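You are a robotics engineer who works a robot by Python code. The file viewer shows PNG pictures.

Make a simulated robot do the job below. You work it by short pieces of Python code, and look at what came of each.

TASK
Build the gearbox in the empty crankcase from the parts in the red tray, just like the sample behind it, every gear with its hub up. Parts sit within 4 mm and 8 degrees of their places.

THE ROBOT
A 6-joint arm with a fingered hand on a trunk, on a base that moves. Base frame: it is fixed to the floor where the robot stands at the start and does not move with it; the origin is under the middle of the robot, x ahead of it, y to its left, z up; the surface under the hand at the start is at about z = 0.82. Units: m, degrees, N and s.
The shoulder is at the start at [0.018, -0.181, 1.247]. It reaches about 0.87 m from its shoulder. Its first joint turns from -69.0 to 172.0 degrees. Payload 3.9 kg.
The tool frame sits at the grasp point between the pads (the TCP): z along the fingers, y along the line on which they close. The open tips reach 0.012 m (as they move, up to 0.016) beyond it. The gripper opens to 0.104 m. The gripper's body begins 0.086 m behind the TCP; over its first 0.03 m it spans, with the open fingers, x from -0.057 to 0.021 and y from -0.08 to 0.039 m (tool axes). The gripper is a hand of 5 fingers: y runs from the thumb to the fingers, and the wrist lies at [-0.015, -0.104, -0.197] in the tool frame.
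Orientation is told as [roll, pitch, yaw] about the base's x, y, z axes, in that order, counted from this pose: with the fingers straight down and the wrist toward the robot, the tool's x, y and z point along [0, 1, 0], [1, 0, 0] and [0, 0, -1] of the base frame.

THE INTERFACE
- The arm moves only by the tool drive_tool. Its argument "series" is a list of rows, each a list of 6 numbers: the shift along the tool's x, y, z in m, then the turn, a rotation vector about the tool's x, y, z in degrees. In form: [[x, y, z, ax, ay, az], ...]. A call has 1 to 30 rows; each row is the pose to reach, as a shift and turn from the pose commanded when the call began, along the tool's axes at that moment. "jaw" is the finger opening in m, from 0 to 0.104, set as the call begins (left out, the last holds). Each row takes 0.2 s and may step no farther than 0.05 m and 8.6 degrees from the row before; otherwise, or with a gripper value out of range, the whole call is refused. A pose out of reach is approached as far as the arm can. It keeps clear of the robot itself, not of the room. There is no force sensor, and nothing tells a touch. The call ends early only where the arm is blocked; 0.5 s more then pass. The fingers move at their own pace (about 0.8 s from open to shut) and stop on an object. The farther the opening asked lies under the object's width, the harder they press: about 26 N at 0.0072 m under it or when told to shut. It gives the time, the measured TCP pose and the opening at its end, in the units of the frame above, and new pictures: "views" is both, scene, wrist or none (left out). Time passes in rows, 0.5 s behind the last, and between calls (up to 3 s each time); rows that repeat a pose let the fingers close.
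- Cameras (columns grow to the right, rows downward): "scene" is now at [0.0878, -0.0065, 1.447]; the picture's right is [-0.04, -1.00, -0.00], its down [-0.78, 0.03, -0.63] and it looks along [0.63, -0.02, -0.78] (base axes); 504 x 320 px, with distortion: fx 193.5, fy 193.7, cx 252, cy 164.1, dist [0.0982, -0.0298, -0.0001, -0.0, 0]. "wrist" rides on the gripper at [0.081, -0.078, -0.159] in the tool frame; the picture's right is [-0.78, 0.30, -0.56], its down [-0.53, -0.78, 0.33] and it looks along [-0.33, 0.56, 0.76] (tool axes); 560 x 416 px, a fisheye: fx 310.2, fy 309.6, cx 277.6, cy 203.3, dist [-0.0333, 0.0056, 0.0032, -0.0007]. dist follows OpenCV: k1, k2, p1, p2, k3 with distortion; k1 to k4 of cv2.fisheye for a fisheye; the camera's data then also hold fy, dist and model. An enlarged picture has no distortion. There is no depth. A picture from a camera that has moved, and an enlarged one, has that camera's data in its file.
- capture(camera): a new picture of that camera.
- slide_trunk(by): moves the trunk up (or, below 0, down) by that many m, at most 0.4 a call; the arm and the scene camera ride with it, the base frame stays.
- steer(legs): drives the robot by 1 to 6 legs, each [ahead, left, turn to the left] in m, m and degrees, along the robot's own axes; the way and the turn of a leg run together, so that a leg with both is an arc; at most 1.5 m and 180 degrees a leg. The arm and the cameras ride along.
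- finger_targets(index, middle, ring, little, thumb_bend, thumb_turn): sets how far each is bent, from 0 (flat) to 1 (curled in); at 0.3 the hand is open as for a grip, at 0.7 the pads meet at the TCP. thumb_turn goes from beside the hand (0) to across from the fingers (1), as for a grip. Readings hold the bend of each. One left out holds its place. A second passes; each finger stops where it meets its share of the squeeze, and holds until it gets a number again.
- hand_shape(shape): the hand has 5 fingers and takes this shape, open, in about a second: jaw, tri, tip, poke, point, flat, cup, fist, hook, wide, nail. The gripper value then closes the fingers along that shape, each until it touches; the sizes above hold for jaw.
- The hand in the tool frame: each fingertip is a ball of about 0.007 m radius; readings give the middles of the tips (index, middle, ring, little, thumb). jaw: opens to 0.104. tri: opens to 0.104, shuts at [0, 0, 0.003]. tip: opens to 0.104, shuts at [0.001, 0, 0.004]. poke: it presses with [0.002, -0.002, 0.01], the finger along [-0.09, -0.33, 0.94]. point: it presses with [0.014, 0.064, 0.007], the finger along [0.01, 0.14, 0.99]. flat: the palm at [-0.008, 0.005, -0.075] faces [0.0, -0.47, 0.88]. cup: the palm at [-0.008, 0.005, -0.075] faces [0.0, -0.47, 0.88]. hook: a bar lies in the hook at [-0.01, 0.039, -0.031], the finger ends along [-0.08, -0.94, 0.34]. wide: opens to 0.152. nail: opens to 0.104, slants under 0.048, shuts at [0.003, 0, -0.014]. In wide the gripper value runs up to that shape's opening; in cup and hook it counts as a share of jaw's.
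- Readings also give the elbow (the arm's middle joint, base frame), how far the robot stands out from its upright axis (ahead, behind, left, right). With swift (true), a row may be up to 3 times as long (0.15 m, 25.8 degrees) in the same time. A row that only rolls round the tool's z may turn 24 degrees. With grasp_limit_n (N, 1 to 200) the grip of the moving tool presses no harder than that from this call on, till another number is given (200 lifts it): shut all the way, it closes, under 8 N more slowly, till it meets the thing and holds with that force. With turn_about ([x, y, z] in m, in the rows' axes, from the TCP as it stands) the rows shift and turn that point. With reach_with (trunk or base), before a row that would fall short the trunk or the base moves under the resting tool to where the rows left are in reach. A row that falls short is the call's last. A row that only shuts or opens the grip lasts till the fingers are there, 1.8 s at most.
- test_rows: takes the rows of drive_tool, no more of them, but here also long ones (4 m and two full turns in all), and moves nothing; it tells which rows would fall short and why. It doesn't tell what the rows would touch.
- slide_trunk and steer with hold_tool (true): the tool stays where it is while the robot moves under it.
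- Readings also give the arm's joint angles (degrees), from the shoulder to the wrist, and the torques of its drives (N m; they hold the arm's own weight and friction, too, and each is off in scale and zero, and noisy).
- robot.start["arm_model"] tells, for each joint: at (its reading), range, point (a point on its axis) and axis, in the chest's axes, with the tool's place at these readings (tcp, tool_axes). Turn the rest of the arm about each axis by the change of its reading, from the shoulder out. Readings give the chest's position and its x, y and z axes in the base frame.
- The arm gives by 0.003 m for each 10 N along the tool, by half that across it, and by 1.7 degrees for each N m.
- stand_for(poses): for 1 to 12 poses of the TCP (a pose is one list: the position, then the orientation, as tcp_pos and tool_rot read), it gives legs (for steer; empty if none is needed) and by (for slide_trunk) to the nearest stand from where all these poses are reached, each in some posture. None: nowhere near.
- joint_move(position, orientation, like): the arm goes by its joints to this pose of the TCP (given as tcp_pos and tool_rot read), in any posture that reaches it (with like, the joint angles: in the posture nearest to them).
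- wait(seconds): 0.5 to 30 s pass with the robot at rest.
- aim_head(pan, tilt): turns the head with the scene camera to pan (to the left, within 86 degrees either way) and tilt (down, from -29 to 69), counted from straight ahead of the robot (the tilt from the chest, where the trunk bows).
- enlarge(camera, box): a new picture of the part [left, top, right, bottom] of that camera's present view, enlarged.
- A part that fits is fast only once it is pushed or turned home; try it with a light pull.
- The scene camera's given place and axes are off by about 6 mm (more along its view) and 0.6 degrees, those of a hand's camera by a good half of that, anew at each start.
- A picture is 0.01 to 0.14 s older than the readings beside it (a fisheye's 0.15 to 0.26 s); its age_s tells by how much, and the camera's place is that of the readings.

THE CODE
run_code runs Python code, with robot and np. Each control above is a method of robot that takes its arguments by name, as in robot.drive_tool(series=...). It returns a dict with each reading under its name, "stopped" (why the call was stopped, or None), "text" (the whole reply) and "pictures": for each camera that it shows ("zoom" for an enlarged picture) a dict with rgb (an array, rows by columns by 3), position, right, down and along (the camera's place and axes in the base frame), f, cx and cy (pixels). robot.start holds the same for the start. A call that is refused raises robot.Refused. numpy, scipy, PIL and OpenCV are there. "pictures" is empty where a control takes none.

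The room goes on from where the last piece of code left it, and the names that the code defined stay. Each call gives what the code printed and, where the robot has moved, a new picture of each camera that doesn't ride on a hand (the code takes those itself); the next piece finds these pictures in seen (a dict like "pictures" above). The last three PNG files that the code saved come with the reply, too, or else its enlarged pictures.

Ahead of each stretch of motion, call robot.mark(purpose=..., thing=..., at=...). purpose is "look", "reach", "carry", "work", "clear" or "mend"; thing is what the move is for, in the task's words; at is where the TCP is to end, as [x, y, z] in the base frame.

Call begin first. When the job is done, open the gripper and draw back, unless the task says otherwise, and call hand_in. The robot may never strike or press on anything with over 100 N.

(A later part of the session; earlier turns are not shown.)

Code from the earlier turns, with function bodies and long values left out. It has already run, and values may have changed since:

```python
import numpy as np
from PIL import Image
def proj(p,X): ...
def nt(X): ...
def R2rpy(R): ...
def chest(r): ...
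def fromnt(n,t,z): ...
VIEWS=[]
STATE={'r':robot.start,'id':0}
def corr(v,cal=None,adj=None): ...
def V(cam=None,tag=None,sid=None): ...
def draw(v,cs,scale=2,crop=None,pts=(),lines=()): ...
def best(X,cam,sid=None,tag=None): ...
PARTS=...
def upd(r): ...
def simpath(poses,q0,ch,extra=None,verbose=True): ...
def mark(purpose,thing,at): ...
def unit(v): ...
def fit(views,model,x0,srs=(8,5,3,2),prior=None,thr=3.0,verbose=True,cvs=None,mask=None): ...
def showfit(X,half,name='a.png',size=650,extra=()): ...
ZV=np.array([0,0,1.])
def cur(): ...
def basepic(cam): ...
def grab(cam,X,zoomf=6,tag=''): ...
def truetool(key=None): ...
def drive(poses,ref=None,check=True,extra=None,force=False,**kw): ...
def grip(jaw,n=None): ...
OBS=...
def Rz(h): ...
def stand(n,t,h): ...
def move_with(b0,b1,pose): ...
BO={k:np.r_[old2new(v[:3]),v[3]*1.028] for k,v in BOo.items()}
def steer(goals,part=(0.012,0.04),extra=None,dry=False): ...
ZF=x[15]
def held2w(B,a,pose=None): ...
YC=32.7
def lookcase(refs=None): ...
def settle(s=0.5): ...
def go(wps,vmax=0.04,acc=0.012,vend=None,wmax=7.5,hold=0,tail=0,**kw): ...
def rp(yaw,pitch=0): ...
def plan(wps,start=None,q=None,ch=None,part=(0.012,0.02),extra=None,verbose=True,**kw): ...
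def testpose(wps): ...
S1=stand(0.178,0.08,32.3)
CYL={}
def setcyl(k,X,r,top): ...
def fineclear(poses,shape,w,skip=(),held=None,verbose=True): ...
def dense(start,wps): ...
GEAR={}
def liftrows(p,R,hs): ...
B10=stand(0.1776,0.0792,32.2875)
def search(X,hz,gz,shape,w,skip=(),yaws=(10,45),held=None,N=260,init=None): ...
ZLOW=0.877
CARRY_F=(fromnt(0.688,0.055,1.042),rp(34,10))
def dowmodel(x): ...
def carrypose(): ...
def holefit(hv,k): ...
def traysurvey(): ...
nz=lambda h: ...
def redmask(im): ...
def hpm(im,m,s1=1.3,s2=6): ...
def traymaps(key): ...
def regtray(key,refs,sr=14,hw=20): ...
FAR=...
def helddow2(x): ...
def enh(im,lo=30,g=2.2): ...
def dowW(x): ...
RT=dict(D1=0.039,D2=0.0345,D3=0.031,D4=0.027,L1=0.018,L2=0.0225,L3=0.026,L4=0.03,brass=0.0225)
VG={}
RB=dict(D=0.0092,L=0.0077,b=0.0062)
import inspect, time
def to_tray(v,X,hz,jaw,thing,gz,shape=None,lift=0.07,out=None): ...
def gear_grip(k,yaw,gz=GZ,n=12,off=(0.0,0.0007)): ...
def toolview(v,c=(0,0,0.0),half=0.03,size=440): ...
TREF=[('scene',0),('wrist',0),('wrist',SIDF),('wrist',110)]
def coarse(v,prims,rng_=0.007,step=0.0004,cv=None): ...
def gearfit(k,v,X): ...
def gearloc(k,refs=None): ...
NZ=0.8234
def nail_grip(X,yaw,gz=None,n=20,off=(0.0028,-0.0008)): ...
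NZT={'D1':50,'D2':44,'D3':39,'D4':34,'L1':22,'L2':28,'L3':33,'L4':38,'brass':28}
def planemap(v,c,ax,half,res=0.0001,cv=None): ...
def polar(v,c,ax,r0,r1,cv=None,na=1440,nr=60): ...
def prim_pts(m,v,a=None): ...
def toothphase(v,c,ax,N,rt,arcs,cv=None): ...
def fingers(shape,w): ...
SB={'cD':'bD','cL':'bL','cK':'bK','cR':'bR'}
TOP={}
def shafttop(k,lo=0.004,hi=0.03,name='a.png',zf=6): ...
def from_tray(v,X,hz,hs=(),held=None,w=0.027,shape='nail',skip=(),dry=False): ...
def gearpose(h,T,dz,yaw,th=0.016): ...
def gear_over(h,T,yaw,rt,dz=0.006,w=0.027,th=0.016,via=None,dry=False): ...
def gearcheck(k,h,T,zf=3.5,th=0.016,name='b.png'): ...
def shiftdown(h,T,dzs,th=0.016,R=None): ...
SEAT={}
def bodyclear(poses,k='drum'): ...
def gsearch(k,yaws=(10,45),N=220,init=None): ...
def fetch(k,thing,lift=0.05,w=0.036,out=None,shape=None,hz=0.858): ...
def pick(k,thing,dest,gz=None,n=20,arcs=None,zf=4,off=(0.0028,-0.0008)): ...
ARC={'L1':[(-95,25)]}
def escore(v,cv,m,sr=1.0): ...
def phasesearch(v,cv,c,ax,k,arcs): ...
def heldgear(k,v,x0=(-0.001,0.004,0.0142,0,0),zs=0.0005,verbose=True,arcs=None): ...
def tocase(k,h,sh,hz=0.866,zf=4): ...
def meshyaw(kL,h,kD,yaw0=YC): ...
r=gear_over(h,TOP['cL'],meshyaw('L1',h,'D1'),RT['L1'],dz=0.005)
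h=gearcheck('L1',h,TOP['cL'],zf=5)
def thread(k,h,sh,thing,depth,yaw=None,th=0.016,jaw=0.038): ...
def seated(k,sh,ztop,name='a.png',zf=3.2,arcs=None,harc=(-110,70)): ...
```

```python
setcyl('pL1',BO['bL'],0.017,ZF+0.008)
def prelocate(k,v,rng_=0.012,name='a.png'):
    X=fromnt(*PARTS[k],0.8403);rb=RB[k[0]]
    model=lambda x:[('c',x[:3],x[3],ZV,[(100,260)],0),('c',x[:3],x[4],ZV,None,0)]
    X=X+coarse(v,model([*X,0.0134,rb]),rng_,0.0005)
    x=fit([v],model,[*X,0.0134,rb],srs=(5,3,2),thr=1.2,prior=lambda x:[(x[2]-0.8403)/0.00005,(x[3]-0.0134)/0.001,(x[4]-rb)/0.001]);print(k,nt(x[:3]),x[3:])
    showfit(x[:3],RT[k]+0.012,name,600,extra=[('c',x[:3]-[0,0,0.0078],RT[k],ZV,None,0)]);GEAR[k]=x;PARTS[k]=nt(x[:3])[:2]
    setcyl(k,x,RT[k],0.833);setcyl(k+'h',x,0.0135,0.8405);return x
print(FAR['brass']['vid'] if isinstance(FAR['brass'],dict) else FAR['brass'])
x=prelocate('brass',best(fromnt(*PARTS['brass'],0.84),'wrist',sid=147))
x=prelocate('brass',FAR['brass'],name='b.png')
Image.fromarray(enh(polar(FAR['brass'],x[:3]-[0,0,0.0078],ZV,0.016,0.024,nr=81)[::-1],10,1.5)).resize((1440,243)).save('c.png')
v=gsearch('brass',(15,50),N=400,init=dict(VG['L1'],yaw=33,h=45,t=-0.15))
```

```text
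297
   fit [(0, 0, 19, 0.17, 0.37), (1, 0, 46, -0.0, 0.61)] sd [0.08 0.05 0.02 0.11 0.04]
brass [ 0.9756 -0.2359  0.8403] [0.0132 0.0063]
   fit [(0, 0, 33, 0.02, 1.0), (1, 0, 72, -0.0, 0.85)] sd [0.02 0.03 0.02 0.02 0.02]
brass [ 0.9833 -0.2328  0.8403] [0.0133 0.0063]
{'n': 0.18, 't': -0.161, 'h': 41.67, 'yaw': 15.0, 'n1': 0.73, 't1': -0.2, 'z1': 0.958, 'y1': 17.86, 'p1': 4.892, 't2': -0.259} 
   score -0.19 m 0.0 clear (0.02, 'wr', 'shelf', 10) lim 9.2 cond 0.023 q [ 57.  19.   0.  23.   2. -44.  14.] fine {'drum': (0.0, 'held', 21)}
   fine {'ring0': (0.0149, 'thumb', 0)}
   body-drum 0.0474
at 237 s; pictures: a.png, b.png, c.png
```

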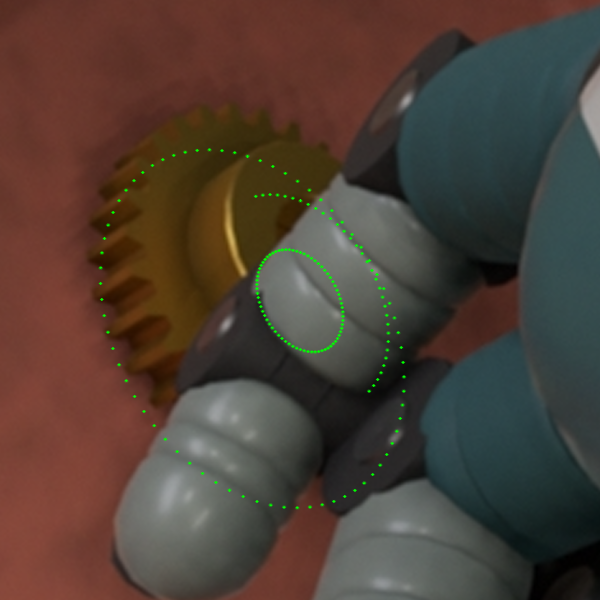

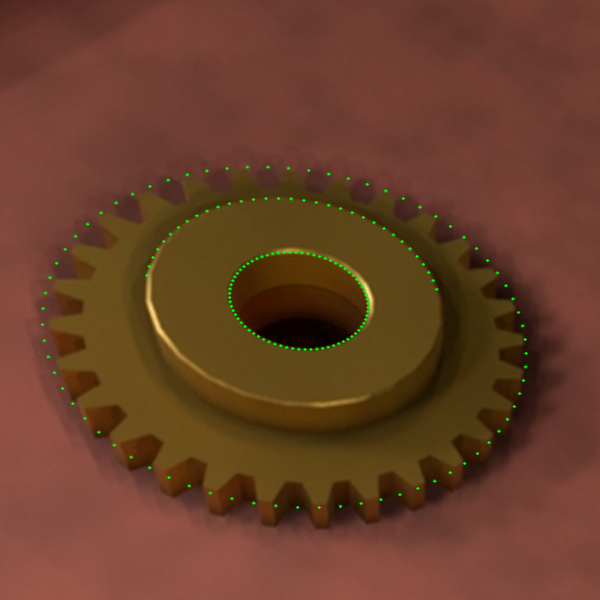

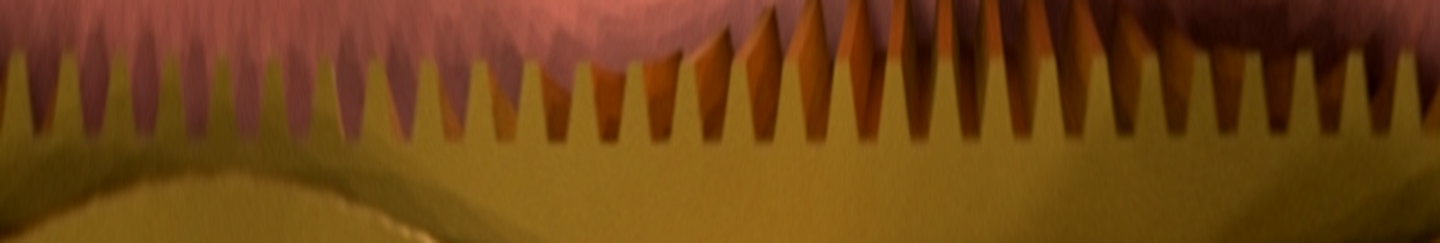

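```python
NZT['brass']=28;RT['brass']=0.02215;RB['b']=0.0063
def mkW(v,X,hz):
    n_,t_,_=nt(X);yaw=v['yaw']
    if n_>0.80:
        W=[(fromnt(v['n1'],v['t1'],v['z1']),rp(v['y1'],v['p1']),0.06),(fromnt(min(0.80,n_-0.03),v['t2'],ZLOW+0.003),rp((yaw+v['y1'])/2),0.04)]
        W+=[(np.r_[X[:2],ZLOW-0.002],rp(yaw),0.02)]
    else: W=[(fromnt(n_*0.8+0.69*0.2,t_*0.8+v['t1']*0.2,0.935),rp(yaw,v['p1']*0.3),0.04),(np.r_[X[:2],ZLOW+0.003],rp(yaw),0.02)]
    return W+[(np.r_[X[:2],hz],rp(yaw))]
HZN=0.846
def gsearch(k,yaws=(10,45),N=220,init=None,gz=None):
    X=fromnt(*PARTS[k],0.8405);gz=gz or NZ
    v=search(X,0.862,gz,'nail',0.036,(k,k+'h'),yaws,held=[[0.004,0,0.003,RT[k]]],N=N,init=init)
    R=rp(v['yaw']);p=np.r_[X[:2],gz]-R@np.array([0.0035,-0.0008,0]);fineclear([(p+[0,0,0.002],R)],'nail',0.036,skip=(k,k+'h'));VG[k]=v
    if 'drum' in CYL: print('   body-drum',bodyclear(dense(move_with(B10,stand(v['n'],v['t'],v['h']),CARRY_F),mkW(v,X,0.858)+[(p,R)])))
    return v
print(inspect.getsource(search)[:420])
v=gsearch('brass',(10,50),N=400,init=dict(n=0.18,t=-0.2,h=52,yaw=20,n1=0.72,t1=-0.28,z1=0.955,y1=25,p1=3,t2=-0.30))
```

```text
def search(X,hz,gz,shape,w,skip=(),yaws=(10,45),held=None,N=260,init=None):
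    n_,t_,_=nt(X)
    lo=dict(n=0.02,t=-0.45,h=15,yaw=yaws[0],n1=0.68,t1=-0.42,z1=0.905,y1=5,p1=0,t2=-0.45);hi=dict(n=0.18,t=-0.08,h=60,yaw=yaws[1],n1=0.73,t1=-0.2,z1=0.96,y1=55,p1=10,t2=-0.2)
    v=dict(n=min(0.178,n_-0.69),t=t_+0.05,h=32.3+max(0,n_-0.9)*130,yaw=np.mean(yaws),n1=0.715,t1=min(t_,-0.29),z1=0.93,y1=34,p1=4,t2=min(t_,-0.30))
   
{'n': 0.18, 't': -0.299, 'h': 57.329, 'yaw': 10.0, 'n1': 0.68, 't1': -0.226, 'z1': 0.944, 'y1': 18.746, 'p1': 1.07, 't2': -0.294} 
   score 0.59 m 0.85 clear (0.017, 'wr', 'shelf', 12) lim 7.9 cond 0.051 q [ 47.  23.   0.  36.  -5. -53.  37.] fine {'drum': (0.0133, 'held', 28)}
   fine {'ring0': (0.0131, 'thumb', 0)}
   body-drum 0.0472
at 237 s; pictures: none, as the robot has not moved
```

```python
OFF=(0.0035,-0.0008)
def fetch(k,thing,lift=0.05,w=0.036,out=None,shape=None,hz=None,off=None):
    v=VG[k];X=GEAR[k][:3] if k in GEAR else fromnt(*PARTS[k],0.8403);p,R=cur();off=off or OFF
    out=out or [(p+[0,0,lift],R,0.03)];W=out+[carrypose()]
    fc=fineclear(dense(cur(),W),STATE['r']['shape'],STATE['r']['grip_width']);tp=testpose(W);print(tp);assert tp[0]=='OK'
    Xh=X-rp(v['yaw'])@np.array([off[0],off[1],0])
    to_tray(v,Xh,hz or HZN,w,thing,NZ,shape=shape,out=out)
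fetch('brass','brass gear')
x=gearloc('brass')
```

```text
fine {'cL': (0.0046, 'middle', 0), 'cR': (0.0106, 'thumb', 0), 'cD': (0.0118, 'ring', 0)}
('OK', [26, -6, 0, 132, -5, -109, -5])
rows 11 err 0.0 clear (0.072, 'fore', 'stack', 5) lim 6.3 step 16.1 cond 0.069 qend [  26.   -6.    0.  132.   -5. -109.   -5.]
t 240.1 nt [0.6931 0.055  1.0428] rot [0.5, -9.6, 34.1] w 0.0373 q [26.8, -6.4, 0.0, 131.0, -4.6, -109.2, -5.0] stop None
   read-cmd [3.  0.6 0.8] fk-cmd [2.  1.6 2.7] [0.07 0.35 0.22] tq [16.04, -0.26, -0.38, 2.69, -0.4, 0.75, -0.08]
legs [[-0.21, -0.318, 25.131]] clear (0.061, 'hand', 'shelf') part (0.026, 'card') nmax 0.18 tcp end [ 0.6526 -0.1013  1.0458]
t 243.7 nt [ 0.6577 -0.0983  1.0431] rot [0.3, -9.9, 59.5] w 0.0373 q [26.8, -6.5, 0.0, 131.0, -4.8, -108.9, -5.2] stop None
   base 0.1809 -0.2963 57.55826445259652 miss [0.4 2.8 0.2] read-cmd [3.8 1.2 1.1] fk-cmd [1.6 2.8 2.4] [ -0.    -10.     59.271]
rows 18 err 0.0 clear (0.017, 'wr', 'shelf', 11) lim 6.9 step 12.5 cond 0.064 qend [ 45.  25.   0.  44.  -3. -59.  36.]
t 247.8 nt [ 0.986  -0.2321  0.8458] rot [0.0, 0.3, 10.3] w 0.0373 q [45.4, 24.3, 0.0, 44.6, -3.2, -59.7, 35.8] stop None
   read-cmd [ 1.1  4.6 -0.2] fk-cmd [1.2 4.1 1.1] [-0.07  0.28  0.19] tq [20.71, 5.0, -0.46, 4.85, -1.53, 0.64, -0.07]
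('scene', 0) 19 [-6.2386  0.0633]
('wrist', 0) 17 [-6.3339 -0.2831]
('wrist', 89) 22 [-6.1308 -0.1856]
('wrist', 110) 18 [-6.2669 -0.0519]
('wrist', 165) [-4.9  -3.54 -0.35] [-0.044 -0.043 -0.153] med 0.108
   rebase [-0.06  5.85 -1.32] [-0.08  0.1   0.11]
   fit [(0, 0, 26, 0.53, 0.5), (1, 0, 22, 1.17, 0.27), (2, 0, 68, -0.41, 0.6)] sd [0.03 0.02 0.02 0.02 0.01]
brass [ 0.9834 -0.2332  0.8403] [0.0133 0.0064]
at 248 s; pictures: scene, a.png
```

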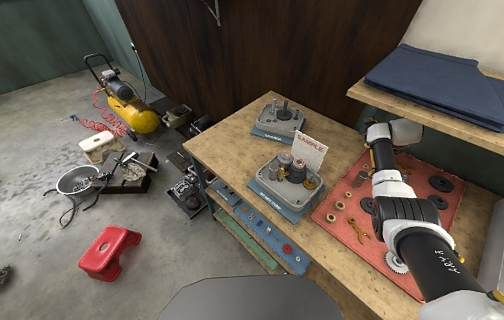

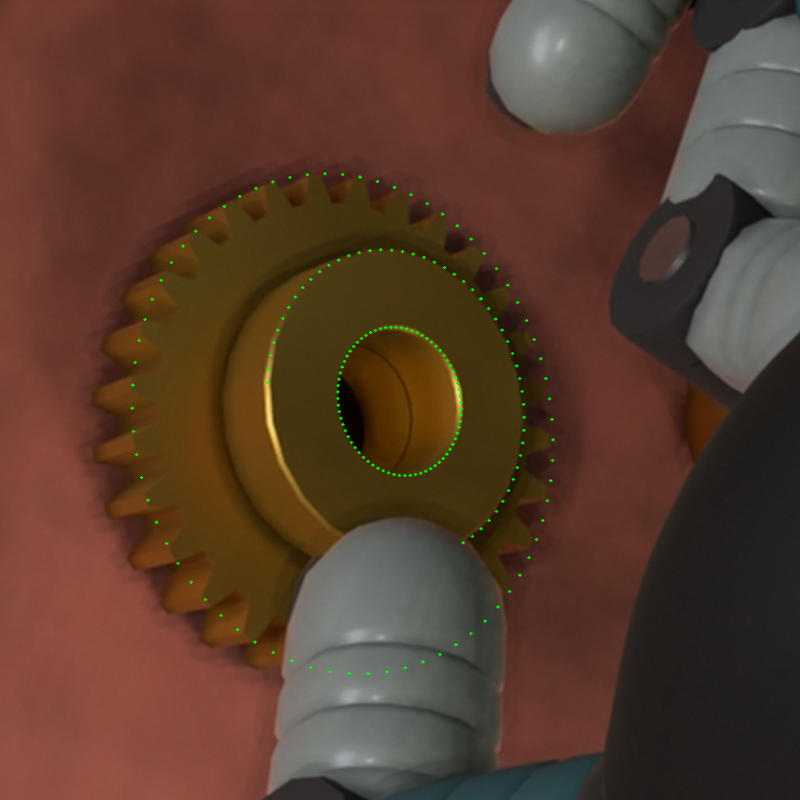

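```python
ARC['brass']=[(-125,30)]
h=pick('brass','brass gear',BO['bK'][:3]+[0,0,0.022],gz=0.8230,n=18,zf=4.5,off=OFF)
```

```text
rows 4 err 0.0 clear (0.041, 'hand', 'table', 3) lim 38.4 step 1.7 cond 0.058 qend [ 45.  24.   0.  40.  -4. -55.  37.]
t 249.5 nt [ 0.9874 -0.2377  0.8239] rot [0.4, 0.0, 10.2] w 0.0367 q [44.6, 24.4, 0.0, 41.6, -3.0, -55.6, 36.3] stop None
   read-cmd [ 3.4 -0.4  0.9] fk-cmd [ 1.7 -2.   4.6] [0.31 0.05 0.26] tq [19.46, 5.52, -0.36, 3.94, -1.27, 0.38, -0.12]
t 250.8 nt [ 0.9877 -0.2383  0.8242] rot [0.3, 0.1, 10.1] w 0.0273 q [44.5, 24.4, 0.0, 41.7, -3.1, -55.6, 36.4] stop None
   read-cmd [ 3.8 -0.9  1.2] fk-cmd [ 1.8 -2.6  4.3] [ 0.28 -0.01  0.21] tq [18.9, 4.29, -0.45, 4.08, -1.03, 0.34, -0.08]
   tips [[0.0026, 0.0214, -0.013], [-0.0083, -0.0041, -0.0525], [0.0024, -0.0219, -0.0153]] [0.71, 0.97, 0.99, 1.0, 0.5, 1.0]
   squeezed 0.0272 0.0427 18.8
Traceback (most recent call last):
  File "code147", line 2, in <module>
    h=pick('brass','brass gear',BO['bK'][:3]+[0,0,0.022],gz=0.8230,n=18,zf=4.5,off=OFF)
  File "code139", line 6, in pick
    assert 0.017<r['grip_width']<0.027
           ^^^^^^^^^^^^^^^^^^^^^^^^^^^
AssertionError
at 251 s; pictures: scene
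```

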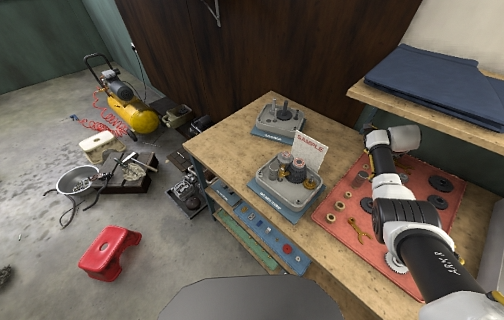

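```python
hv=grab('wrist',held2w([0,0.004,0.011],ZV)[0],4.5,'hand')
sid=STATE['id'];traysurvey();regtray(('wrist',sid),TREF+[('wrist',165)])
pt,Rt=truetool();print('true-cmd',((pt-cur()[0])*1000).round(2),pt)
tips=np.array(STATE['r']['fingertips'])[[0,4]]@Rt.T+pt
x=GEAR['brass'];print(tips-x[:3])
cs=[(x[:3],0.0134),(x[:3],0.0063),(x[:3]-[0,0,0.0076],0.0134),(x[:3]-[0,0,0.0076],0.0221)]
c=corr(hv)
cs+=[(t_,0.007,None,None,unit(c['position']-t_)) for t_ in tips]
Image.fromarray(enh(draw(hv,cs,scale=2),10,1.5)).save('a.png')
```

```text
('scene', 0) 8 [ 0.7761 -1.8465]
('wrist', 0) 8 [ 0.6952 -2.3701]
('wrist', 89) 10 [ 0.9283 -2.0336]
('wrist', 110) 7 [ 0.795  -2.1412]
('wrist', 165) 10 [ 0.9905 -2.0858]
('wrist', 168) [ 1.48 -0.91 -0.52] [ 0.048 -0.04  -0.089] med 0.112
true-cmd [ 1.02 -0.19  1.51] [ 1.0123 -0.043   0.8245]
[[ 0.0224  0.0023 -0.0027]
 [-0.0196 -0.005  -0.0005]]
at 251 s; pictures: a.png
```

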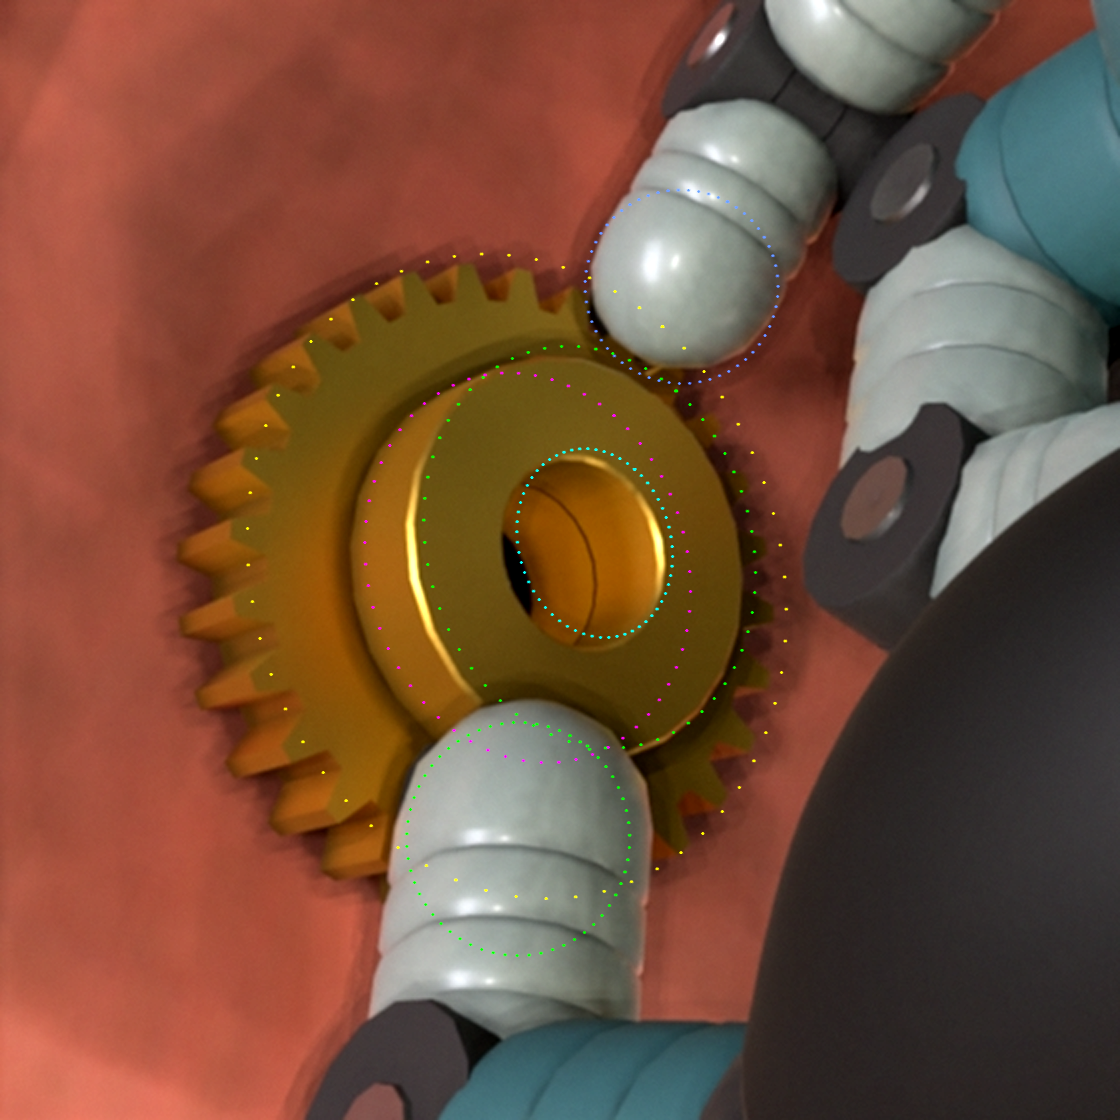

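```python
h0=heldgear('brass',hv,x0=(-0.002,0.005,0.0158,0,0),zs=0.002)
p,R=cur();Xg=held2w(h0[:3],ZV,(pt,Rt))[0];print(Xg-GEAR['brass'][:3])
mark('mend','brass gear',p+[0,0,0.003])
q=np.r_[Xg[:2],0.8257]-R@np.array([OFF[0],OFF[1],0]);print((q-p)*1000)
r=drive([(p+[0,0,0.001],R),(q,R),(q,R)],check=False,jaw=0.034)
def squeeze_lift(k,thing,dest,n,arcs=None,zf=4):
    r=grip(0.0,n);r=settle();ft=np.array(r['fingertips']);print('   squeezed',r['grip_width'],np.linalg.norm(ft[0]-ft[4]).round(4),r['joint torques'][0])
    assert 0.017<r['grip_width']<0.025
    mark('carry',thing,dest);p,R=cur()
    r=drive(liftrows(p,R,(0.002,0.006,0.012,0.020)),check=False);r=settle();print('   lifted',r['grip_width'],np.array(r['fingertips'])[[0,4]].tolist(),r['joint torques'][0])
    hv=grab('wrist',held2w([0,0.004,0.011],ZV)[0],zf,'hand');Image.fromarray(hv['rgb']).save('a.png')
    assert r['grip_width']>0.016
    for kk in(k,k+'h'): CYL.pop(kk,None)
    h=heldgear(k,hv,arcs=arcs);showfit(h[:3],max(RT[k]+0.006,0.03),'a.png',900);return h
h=squeeze_lift('brass','brass gear',BO['bK'][:3]+[0,0,0.022],18,zf=4.5)
```

```text
fit [(0, 0, 19, -0.36, 0.84), (1, 0, 60, -0.1, 0.6), (2, 0, 25, 0.13, 1.0), (3, 0, 68, 0.07, 0.79)] sd [0.06 0.06 0.13 1.99 2.1  1.39]
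   in hand (y,x,up) [-2.75  4.33 15.24] tilt [ 0.41 -0.27] phase 6.9
[-0.0011  0.0003 -0.0005]
[-1.0511  0.2818  2.7   ]
t 252.4 nt [ 0.9845 -0.2381  0.8257] rot [0.2, 0.2, 10.2] w 0.0331 q [44.1, 24.4, 0.0, 42.7, -3.0, -56.3, 36.5] stop None
   read-cmd [ 1.7 -1.6 -0. ] fk-cmd [ 1.7 -2.9  1.6] [0.25 0.08 0.18] tq [21.32, 5.2, -0.32, 4.93, -1.45, 0.55, -0.12]
t 253.5 nt [ 0.9856 -0.2376  0.8262] rot [0.4, 0.2, 10.2] w 0.0218 q [44.2, 24.4, 0.0, 42.8, -2.9, -56.3, 36.4] stop None
   read-cmd [ 2.7 -0.9  0.5] fk-cmd [ 1.7 -1.8  3.6] [ 0.42 -0.02  0.29] tq [20.95, 5.58, -0.46, 4.18, -1.31, 0.6, -0.14]
   tips [[0.0028, 0.0178, -0.0135], [-0.0076, -0.0045, -0.0525], [0.0021, -0.0187, -0.0149]] [0.72, 0.97, 0.98, 0.99, 0.5, 1.0]
   squeezed 0.0215 0.0365 20.55
t 255.2 nt [ 0.985  -0.2381  0.8458] rot [0.3, 0.2, 10.3] w 0.0207 q [43.4, 25.1, 0.0, 47.6, -2.1, -60.5, 35.9] stop None
   read-cmd [ 2.2 -1.5  0.1] fk-cmd [ 1.2 -3.   2.1] [ 0.18 -0.02  0.23] tq [22.31, 5.86, -0.58, 5.05, -1.46, 0.61, -0.13]
   lifted 0.0207 [[0.0034, 0.0184, -0.0135], [0.0034, -0.0198, -0.0153]] 21.56
   fit [(0, 0, 18, -0.08, 0.89), (1, 0, 67, -0.02, 0.7), (2, 0, 25, -0.01, 1.0), (3, 0, 70, 0.29, 0.86)] sd [0.06 0.05 0.11 1.97 2.09 1.34]
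   in hand (y,x,up) [ 0.03  4.43 13.26] tilt [-1.33  0.96] phase 5.27
at 256 s; pictures: scene, a.png
```

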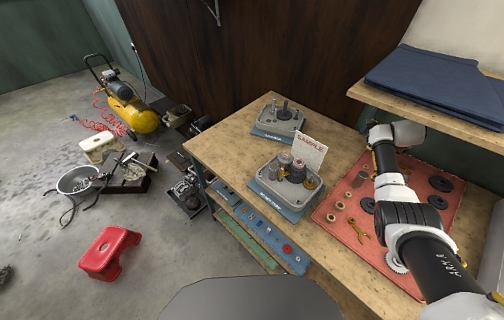

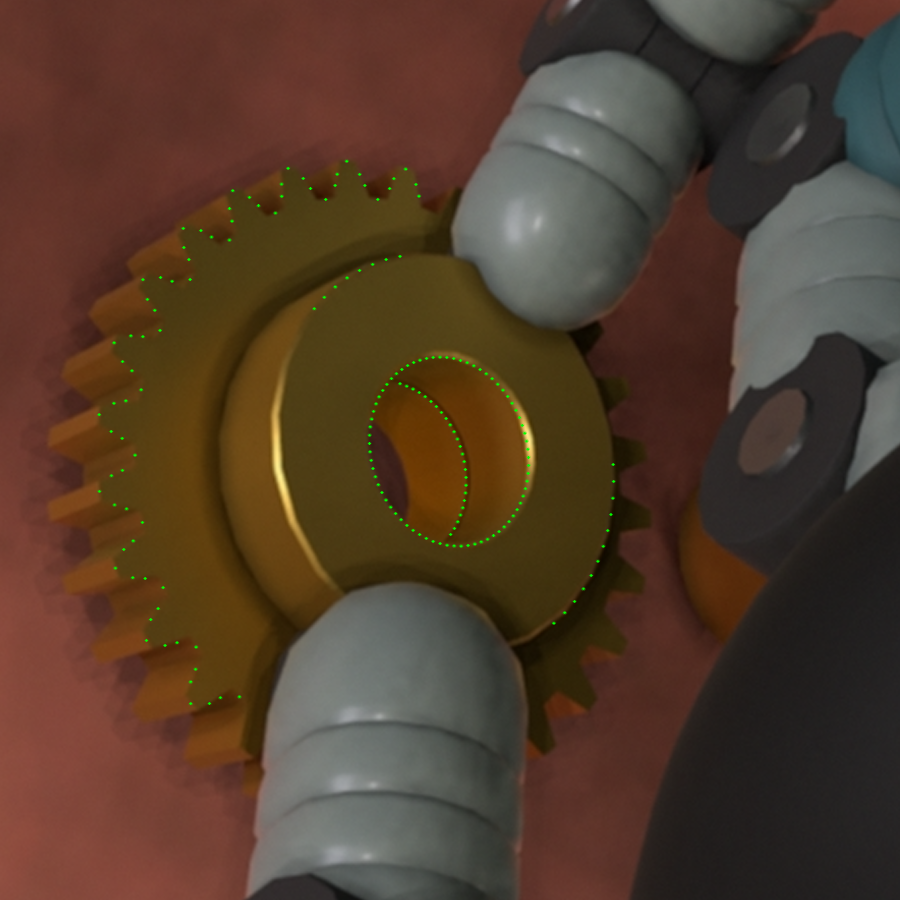

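```python
h=tocase('brass',h,'cK',zf=4.5)
Image.fromarray(basepic('wrist')['rgb']).resize((1120,832)).save('c.png')
```

```text
fine {'drum': (0.0128, 'held', 59)}
rows 18 err 0.0 clear (0.018, 'wr', 'shelf', 4) lim 6.4 step 13.8 cond 0.069 qend [  26.   -6.    0.  132.   -5. -109.   -5.]
t 259.7 nt [ 0.6571 -0.104   1.0439] rot [0.2, -9.9, 59.4] w 0.0209 q [26.3, -4.9, 0.0, 132.3, -3.3, -109.9, -4.2] stop None
   read-cmd [ 2.3 -2.8  1.9] fk-cmd [ 1.5 -2.9  3.2] [-0.05  0.11  0.16] tq [15.82, -0.79, -0.41, 2.53, -0.56, 0.84, -0.13]
legs [[0.208, 0.317, -25.262]] clear (0.061, 'hand', 'shelf') part (0.032, 'card') nmax 0.181 tcp end [0.6871 0.0524 1.0462]
t 262.7 nt [0.6921 0.0354 1.043 ] rot [0.3, -9.8, 32.7] w 0.0209 q [26.1, -4.7, 0.0, 132.4, -3.0, -109.8, -3.9] stop None
   base 0.1813 0.0792 30.851398510017983 miss [ 3.4 -0.1 -1.4] read-cmd [ 0.7 -5.4  1. ] fk-cmd [-0.1 -3.5  3.3] [ -0.     -10.      32.5632]
0.0209
('wrist', 176) ('scene', 0) 301 [4.1687 2.3089]
('wrist', 176) ('wrist', 8) 271 [4.0606 2.3331]
('wrist', 176) [ 3.98  5.15 -1.93] [ 0.096 -0.227  0.089] med 0.07
   rebase [-1.05 -5.93  0.9 ] [0.19 0.14 0.1 ]
   fit [(0, 0, 33, 0.71, 0.58), (1, 0, 27, -0.03, 1.0)] sd [0.06 0.04]
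   top cK -bore [-0.25 -0.44 44.  ] change [-0.25 -0.44  0.  ]
   fit [(0, 0, 16, 0.0, 0.56), (1, 0, 71, 0.12, 0.85), (2, 0, 25, -0.04, 1.0), (3, 0, 67, 0.11, 0.79)] sd [0.06 0.06 0.11 1.99 2.04 1.33]
   in hand (y,x,up) [ 0.71  4.09 12.61] tilt [-0.27  1.12] phase 7.16
at 263 s; pictures: scene, a.png, b.png, c.png
```

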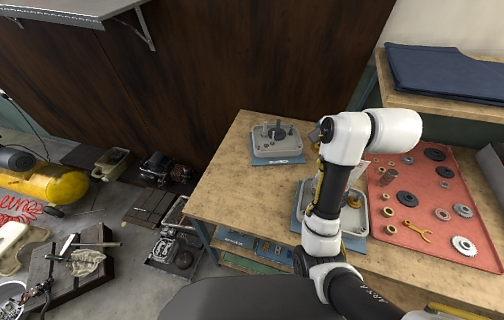

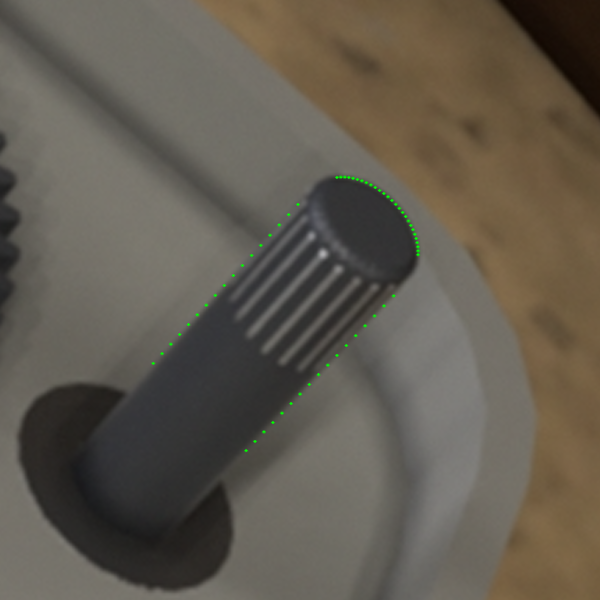

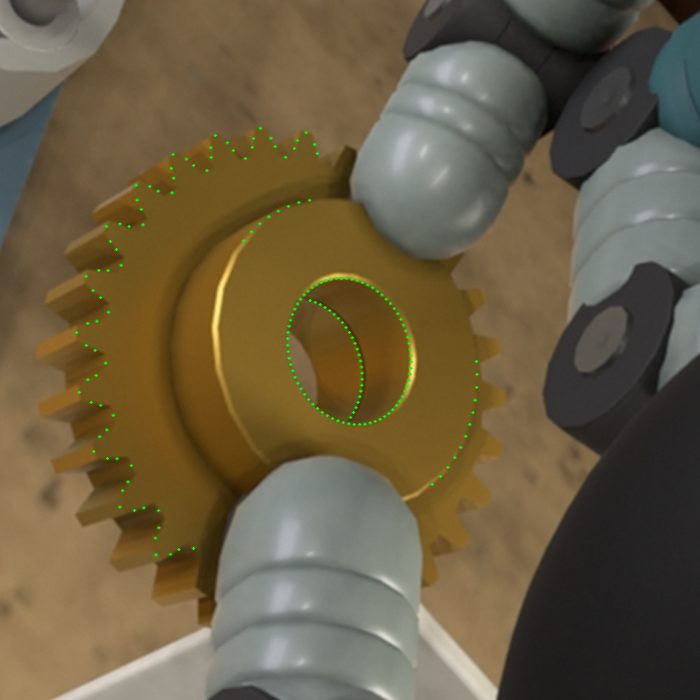

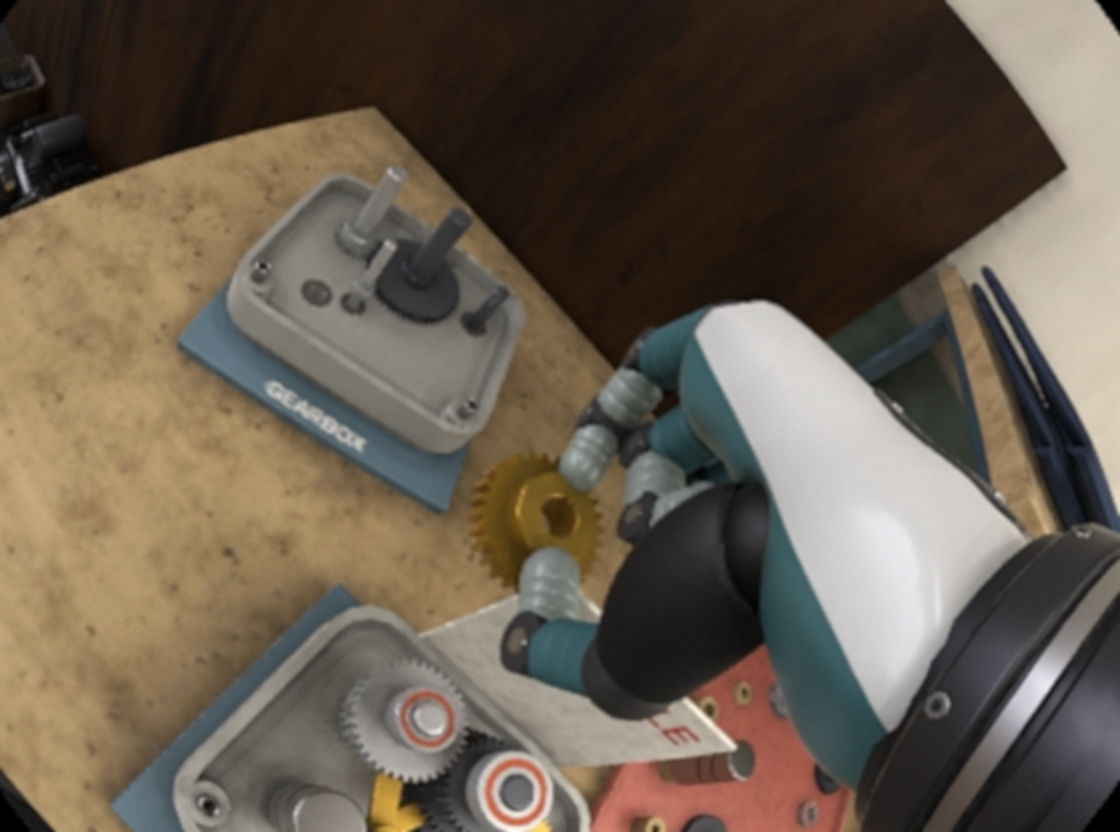

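```python
def meshyaw(kL,h,kD,yaw0=YC,b='bL',bd='bD'):
    bL,bD=BO[b],BO[bd];al=np.arctan2(bL[1]-bD[1],bL[0]-bD[0]);PD=2*np.pi/NZT[kD];PL=2*np.pi/NZT[kL]
    f=((SEAT[kD][3]-al)/PD)%1;want=al+np.pi-(f+0.5)*PL
    d=(want-h[5]-np.radians(yaw0)+PL/2)%PL-PL/2;return yaw0+np.degrees(d)
mark('carry','brass gear',TOP['cK'])
yw=meshyaw('brass',h,'D1',b='bK');print(yw)
p,R=gearpose(h,TOP['cK'],0.005,yw)
via=[(fromnt(0.79,0.095,1.01),rp(yw,4),0.06),(p+[0,0,0.035]+unit(np.r_[(cur()[0]-p)[:2],0])*0.012,R,0.03)]
r=gear_over(h,TOP['cK'],yw,RT['brass'],dz=0.005,via=via);print(r['grip_width'])
h=gearcheck('brass',h,TOP['cK'],zf=4.5)
print(meshyaw('brass',h,'D1',b='bK'),R2rpy(cur()[1]))
for dz in(-0.02,-0.024,-0.028): 
    ps=shiftdown(h,TOP['cK'],(dz,));fineclear(ps,'nail',0.036);simpath(ps,STATE['r']['joint angles'],chest(STATE['r']))
```

```text
29.45278106600509
   fine {'cK': (0.0035, 'held', 73)}
rows 12 err 0.0 clear (0.043, 'fore', 'stack', 5) part (0.028, 'card', 1) lim 6.9 step 11.1 cond 0.068 q [ 58.  -2.   0.  44.  -2. -64.   4.]
rows 12 err 0.0 clear (0.043, 'fore', 'stack', 5) lim 6.9 step 11.1 cond 0.068 qend [ 58.  -2.   0.  44.  -2. -64.   4.]
t 266.0 nt [0.9283 0.1319 0.9185] rot [1.3, 0.3, 29.7] w 0.0193 q [58.4, -2.6, 0.0, 44.3, -2.4, -64.2, 3.7] stop None
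   read-cmd [ 1.3  1.  -0.1] fk-cmd [1.9 1.7 1. ] [0.09 0.12 0.16] tq [26.34, -0.22, -0.33, 5.78, -1.18, 0.84, -0.04]
0.0191
('wrist', 178) ('scene', 0) 51 [-1.6066 -0.2646]
('wrist', 178) ('wrist', 8) 113 [-1.5178 -0.3431]
('wrist', 178) [ 0.23 -0.27 -0.29] [ 0.126 -0.122  0.03 ] med 0.061
   rebase [0.03 0.68 0.3 ] [0.15 0.03 0.09]
   fit [(0, 0, 17, 0.47, 0.35), (1, 0, 65, -0.5, 0.38), (2, 0, 25, -0.01, 0.76), (3, 0, 64, 0.22, 0.75)] sd [0.06 0.06 0.13 2.27 2.27 1.44]
   in hand (y,x,up) [ 0.82  5.49 12.  ] tilt [ 0.18 -0.34] phase 8.45
   bottom-top [-0.89  2.26  4.73] tilt [ 1.14 -1.2 ]
28.159819029556058 [ 1.2648  0.2228 29.542 ]
   fine {'cK': (0.0091, 'middle', 0)}
rows 1 err 0.0 clear (0.049, 'hand', 'case', 0) lim 20.9 step 4.2 cond 0.062 qend [ 57.  -2.   0.  41.  -2. -60.   4.]
   fine {'cK': (0.006, 'middle', 0)}
rows 1 err 0.0 clear (0.045, 'hand', 'case', 0) lim 20.9 step 5.0 cond 0.061 qend [ 57.  -2.   0.  40.  -2. -59.   4.]
   fine {'cK': (0.0034, 'middle', 0)}
rows 1 err 0.0 clear (0.041, 'hand', 'case', 0) lim 20.9 step 5.7 cond 0.06 qend [ 57.  -2.   0.  40.  -2. -58.   4.]
at 266 s; pictures: scene, b.png
```

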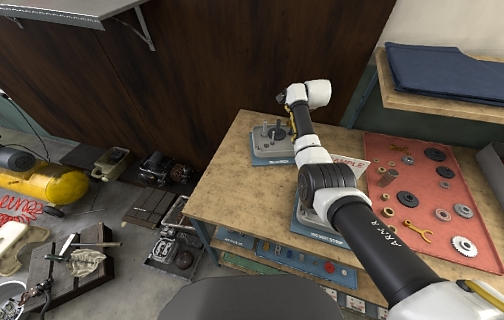

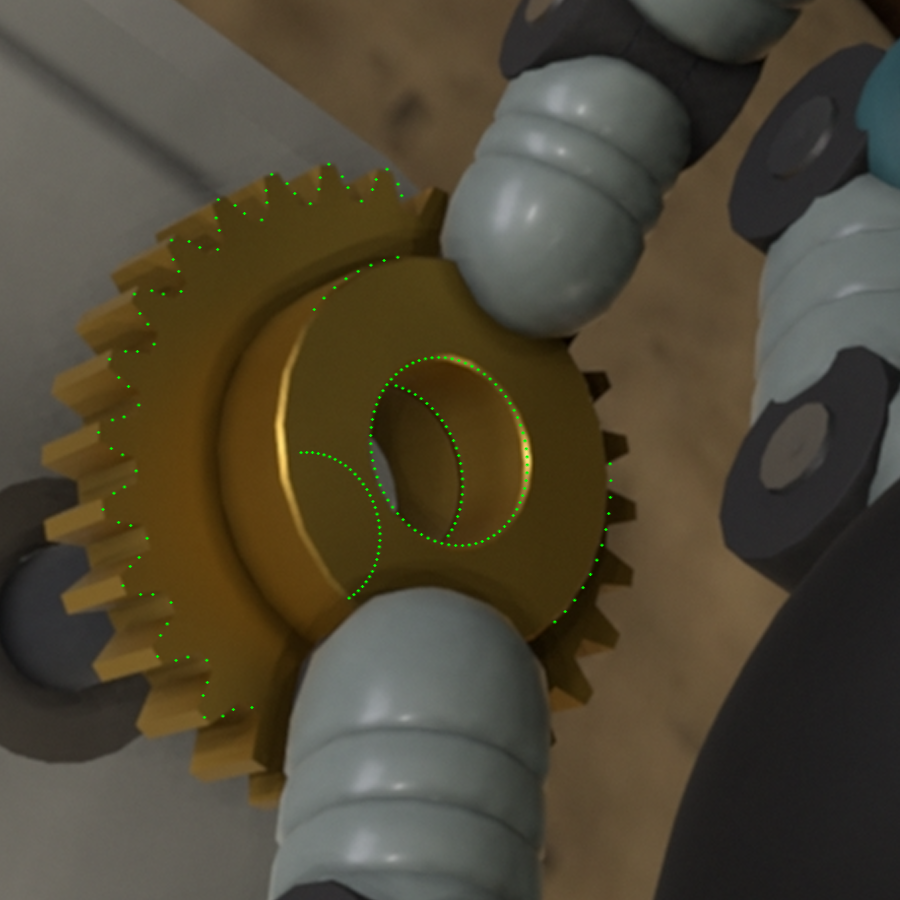

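```python
if thread('brass',h,'cK','brass gear',0.028,yaw=28.3): x=seated('brass','cK',0.016,zf=4,arcs=[(-110,30)],harc=(-110,30))
```

```text
rows 4 err 0.0 clear (0.063, 'hand', 'case', 3) lim 20.6 step 1.3 cond 0.067 qend [ 58.  -2.   0.  43.  -3. -62.   5.]
t 267.7 nt [0.9296 0.1303 0.9064] rot [0.9, 0.5, 28.3] w 0.019 q [57.9, -2.8, 0.0, 42.9, -3.9, -62.4, 5.3] stop None
   read-cmd [ 2.1  1.4 -1.8] fk-cmd [1.4 1.7 0.1] [-0.43 -0.09  0.02] tq [27.58, -0.41, -0.35, 5.51, -1.13, 0.86, -0.09]
   torque change 1.2
rows 3 err 0.0 clear (0.041, 'hand', 'case', 2) lim 20.6 step 1.4 cond 0.06 qend [ 57.  -2.   0.  40.  -3. -58.   5.]
t 268.6 nt [0.9291 0.1294 0.8852] rot [0.9, 0.5, 28.2] w 0.019 q [57.5, -2.7, 0.0, 39.5, -4.0, -58.7, 5.5] stop None
   read-cmd [ 1.8  0.4 -1. ] fk-cmd [ 1.3  0.8 -0.2] [-0.53 -0.03  0.01] tq [26.35, -1.0, -0.5, 5.64, -1.19, 0.66, -0.07]
   torque change -0.03
t 270.1 nt [0.9283 0.1293 0.8845] rot [0.9, 0.4, 28.4] w 0.0373 q [57.3, -2.7, 0.0, 39.7, -4.0, -58.7, 5.5] stop None
   read-cmd [ 1.   0.2 -1.7] fk-cmd [ 0.5  0.4 -1. ] [-0.52 -0.04  0.01] tq [25.92, -0.27, -0.39, 5.08, -1.08, 0.67, -0.11]
('wrist', 182) ('scene', 0) 60 [2.48   2.8162]
('wrist', 182) ('wrist', 8) 111 [1.9258 2.6147]
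('wrist', 182) [-2.24  0.21  0.06] [-0.21   0.264 -0.215] med 0.082
   rebase [-1.22 -0.07 -0.92] [-0.39 -0.1  -0.04]
   fit [(0, 0, 20, -0.25, 0.7), (1, 0, 60, 0.05, 0.9)] sd [0.08 0.02 0.15 1.39]
   seated brass xy [0.02 0.23] hub top above floor 15.39 phase 6.46
at 271 s; pictures: scene, a.png
```

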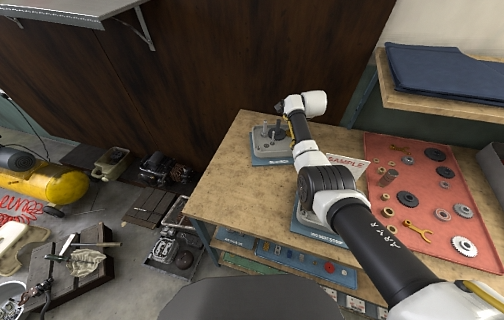

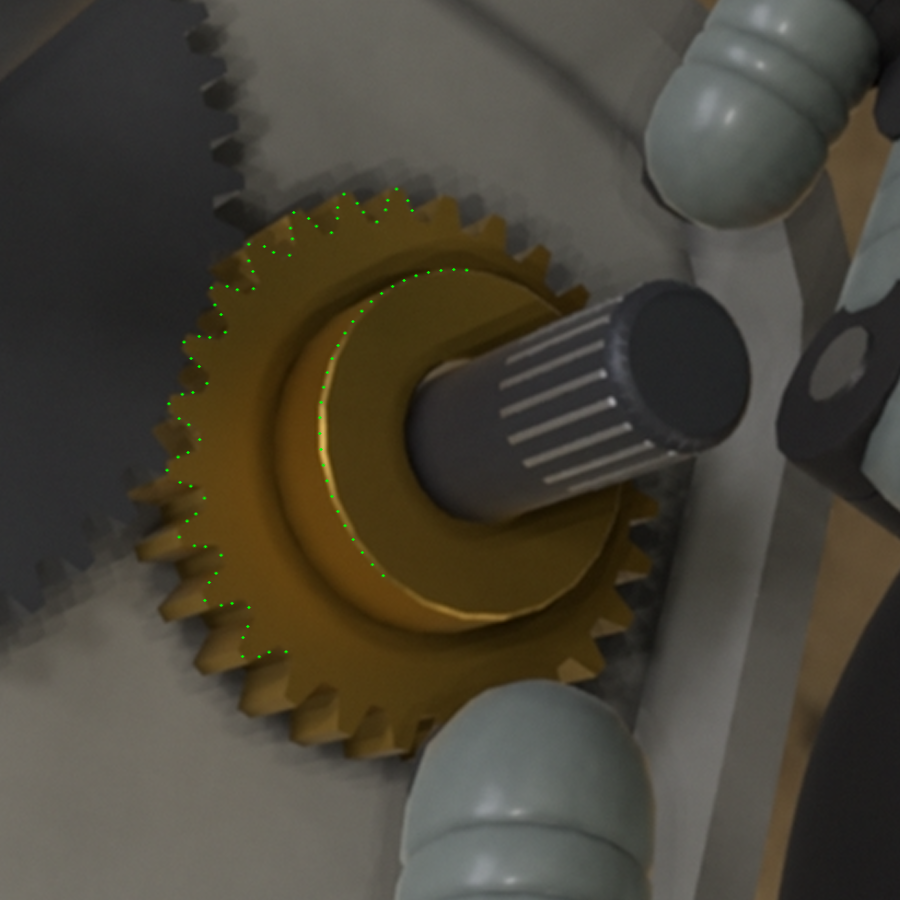

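```python
setcyl('pK',BO['bK'],0.022,ZF+0.008)
X=fromnt(*PARTS['D2'],0.84)
c_=[(v['vid'],v['sid'],v['tag'],int(v['f'])) for v in VIEWS if v['cam']=='wrist' and v['sid'] in(89,90,110,121,147,165) and (lambda u:40<u[0]<v['rgb'].shape[1]-40 and 40<u[1]<v['rgb'].shape[0]-40)(proj(corr(v),X))];print(c_)
x=prelocate('D2',best(X,'scene',sid=0))
v=gsearch('D2',(0,40),N=400,init=dict(VG['brass'],t=-0.45,h=60,t1=-0.38,t2=-0.42))
```

```text
[(290, 89, 'traytex', 705), (293, 89, 'traytex', 800), (348, 110, 'traytex', 762), (378, 121, 'traytex', 758)]
   fit [(0, 0, 29, 0.31, 0.41), (1, 0, 56, -0.18, 0.73)] sd [0.22 0.14 0.02 0.24 0.12]
D2 [ 1.0156 -0.4472  0.8403] [0.0118 0.0103]
{'n': 0.18, 't': -0.4, 'h': 60.0, 'yaw': 12.188, 'n1': 0.692, 't1': -0.392, 'z1': 0.924, 'y1': 12.137, 'p1': 6.297, 't2': -0.382} 
   score 0.38 m 0.68 clear (0.016, 'elbow', 'bin', 6) lim 6.3 cond 0.044 q [ 41.  38.   0.  38.  14. -50.  25.] fine {}
   fine {'D4': (0.0125, 'thumb', 0)}
   body-drum 0.1365
at 271 s; pictures: a.png
```

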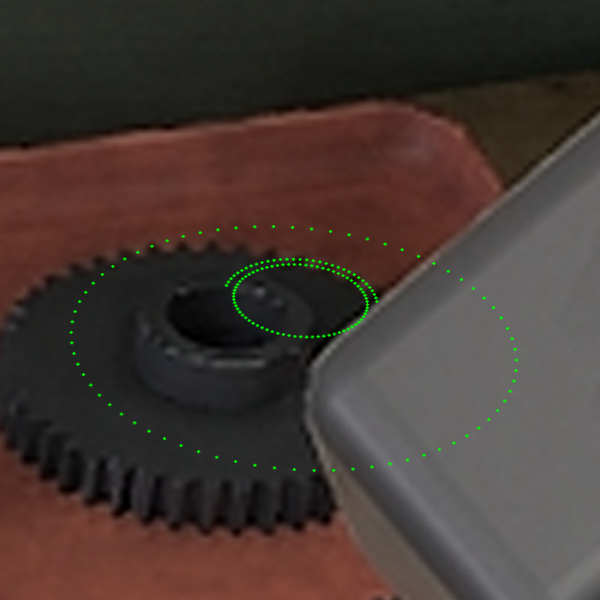

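```python
PARTS['D2']=np.array([1.012,-0.435]);x=prelocate('D2',best(X,'scene',sid=0),rng_=0.003)
v=gsearch('D2',(0,40),N=200,init=VG['D2'])
print(OBS['bin'])
```

```text
fit [(0, 0, 22, 0.04, 0.68), (1, 0, 72, 0.02, 0.76)] sd [0.17 0.11 0.02 0.2  0.09]
D2 [ 1.0132 -0.4344  0.8403] [0.0133 0.0091]
{'n': 0.18, 't': -0.4, 'h': 60.0, 'yaw': 12.188, 'n1': 0.694, 't1': -0.392, 'z1': 0.925, 'y1': 12.137, 'p1': 6.297, 't2': -0.382} 
   score 0.43 m 0.74 clear (0.015, 'elbow', 'bin', 6) lim 6.3 cond 0.046 q [ 41.  36.   0.  38.  12. -50.  26.] fine {}
   fine {'D4': (0.0117, 'thumb', 0)}
   body-drum 0.1361
(0.485, 1.09, -1.05, -0.575, 0.8, 0.895)
at 271 s; pictures: a.png
```

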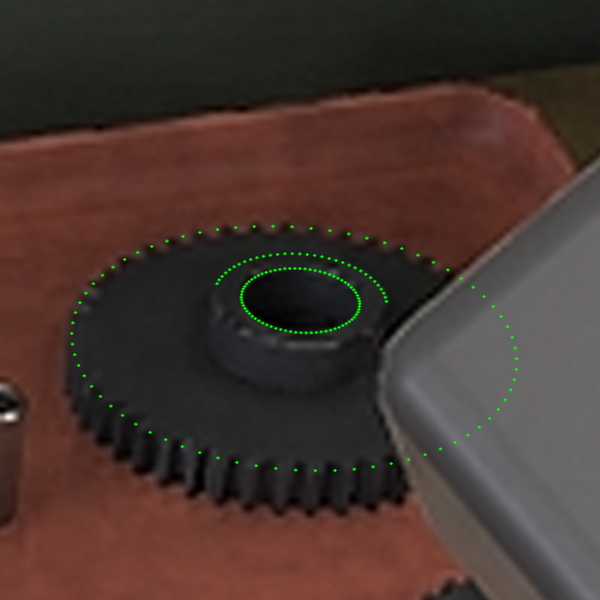

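```python
def to_tray(v,X,hz,jaw,thing,gz,shape=None,lift=0.07,out=None):
    p,R=cur()
    r=go((out or [(p+[0,0,lift],R,0.05)])+[carrypose()],acc=0.01,**({} if shape else dict(jaw=jaw)));assert not r['stopped']
    mark('reach',thing,np.r_[X[:2],gz])
    r=steer([stand(v['n'],v['t'],v['h'])]);assert not r['stopped']
    if shape: upd(robot.hand_shape(shape=shape))
    s=plan(mkW(v,X,hz),verbose=False);assert s['clear'][0]>0.008,s['clear']
    r=go(mkW(v,X,hz),vend=0.008,jaw=jaw);assert not r['stopped']
    settle()
p,R=cur()
fetch('D2','second dark gear',out=[(p+[0,0,0.06],R,0.03),(fromnt(0.79,0.095,1.01),rp(30,4),0.06)])
x=gearloc('D2')
v=V('wrist','pick',STATE['id'])[-1];c=x[:3]-[0,0,0.0078]
Image.fromarray(enh(polar(v,c,ZV,0.029,0.037,nr=81)[::-1],10,1.8)).resize((1440,243)).save('b.png');print(toothphase(v,c,ZV,None,RT['D2'],[(-130,30)]))
```

```text
fine {'cK': (0.0047, 'middle', 0)}
('OK', [26, -6, 0, 132, -5, -109, -5])
rows 12 err 0.0 clear (0.042, 'fore', 'stack', 5) lim 6.3 step 14.8 cond 0.064 qend [  26.   -6.    0.  132.   -5. -109.   -5.]
t 273.6 nt [0.6941 0.0422 1.0453] rot [0.3, -10.1, 32.7] w 0.0364 q [26.6, -6.1, 0.0, 131.4, -4.4, -108.9, -4.9] stop None
   read-cmd [2.  1.3 3.3] fk-cmd [2.8 1.  3. ] [ 0.25 -0.14  0.15] tq [15.59, -0.5, -0.42, 2.62, -0.39, 0.75, -0.05]
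legs [[-0.273, -0.399, 29.15]] clear (0.061, 'hand', 'shelf') part (0.026, 'card') nmax 0.181 tcp end [ 0.6439 -0.1817  1.046 ]
t 277.5 nt [ 0.6487 -0.1866  1.0434] rot [0.2, -10.1, 61.9] w 0.0364 q [26.7, -6.3, 0.0, 131.3, -4.6, -109.0, -5.1] stop None
   base 0.1823 -0.4056 60.11293490479445 miss [ 3.3 -5.1  0.1] read-cmd [2.5 2.  1.4] fk-cmd [1.5 2.4 1.4] [  0.     -10.      61.8243]
rows 19 err 0.0 clear (0.011, 'elbow', 'bin', 7) lim 6.6 step 12.6 cond 0.049 qend [ 38.  38.   0.  46.  13. -56.  28.]
t 281.9 nt [ 1.0181 -0.4363  0.8458] rot [0.1, 0.2, 12.4] w 0.0364 q [38.5, 38.0, 0.0, 46.7, 13.3, -56.3, 27.7] stop None
   read-cmd [ 3.6  2.3 -0.2] fk-cmd [ 3.1 -0.2  2. ] [ 0.09 -0.02  0.2 ] tq [17.62, 8.19, -0.42, 4.68, -1.49, 0.58, -0.09]
('scene', 0) 153 [-4.1607 -1.9697]
('wrist', 0) 146 [-4.0095 -2.4561]
('wrist', 89) 148 [-4.0894 -2.1473]
('wrist', 110) 78 [-4.232  -2.0209]
('wrist', 186) [-1.94 -4.27 -0.01] [ 0.004 -0.14  -0.184] med 0.134
   rebase [1.72 4.52 0.17] [-0.02  0.13  0.19]
   fit [(0, 0, 21, 0.31, 0.67), (1, 0, 20, -0.03, 0.95), (2, 0, 61, -0.22, 0.56)] sd [0.02 0.02 0.02 0.02 0.01]
D2 [ 1.0134 -0.4344  0.8403] [0.0134 0.0092]
[(np.float64(2.31), 45), (np.float64(1.79), 46), (np.float64(1.28), 44), (np.float64(0.95), 48)]
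at 282 s; pictures: scene, a.png, b.png
```

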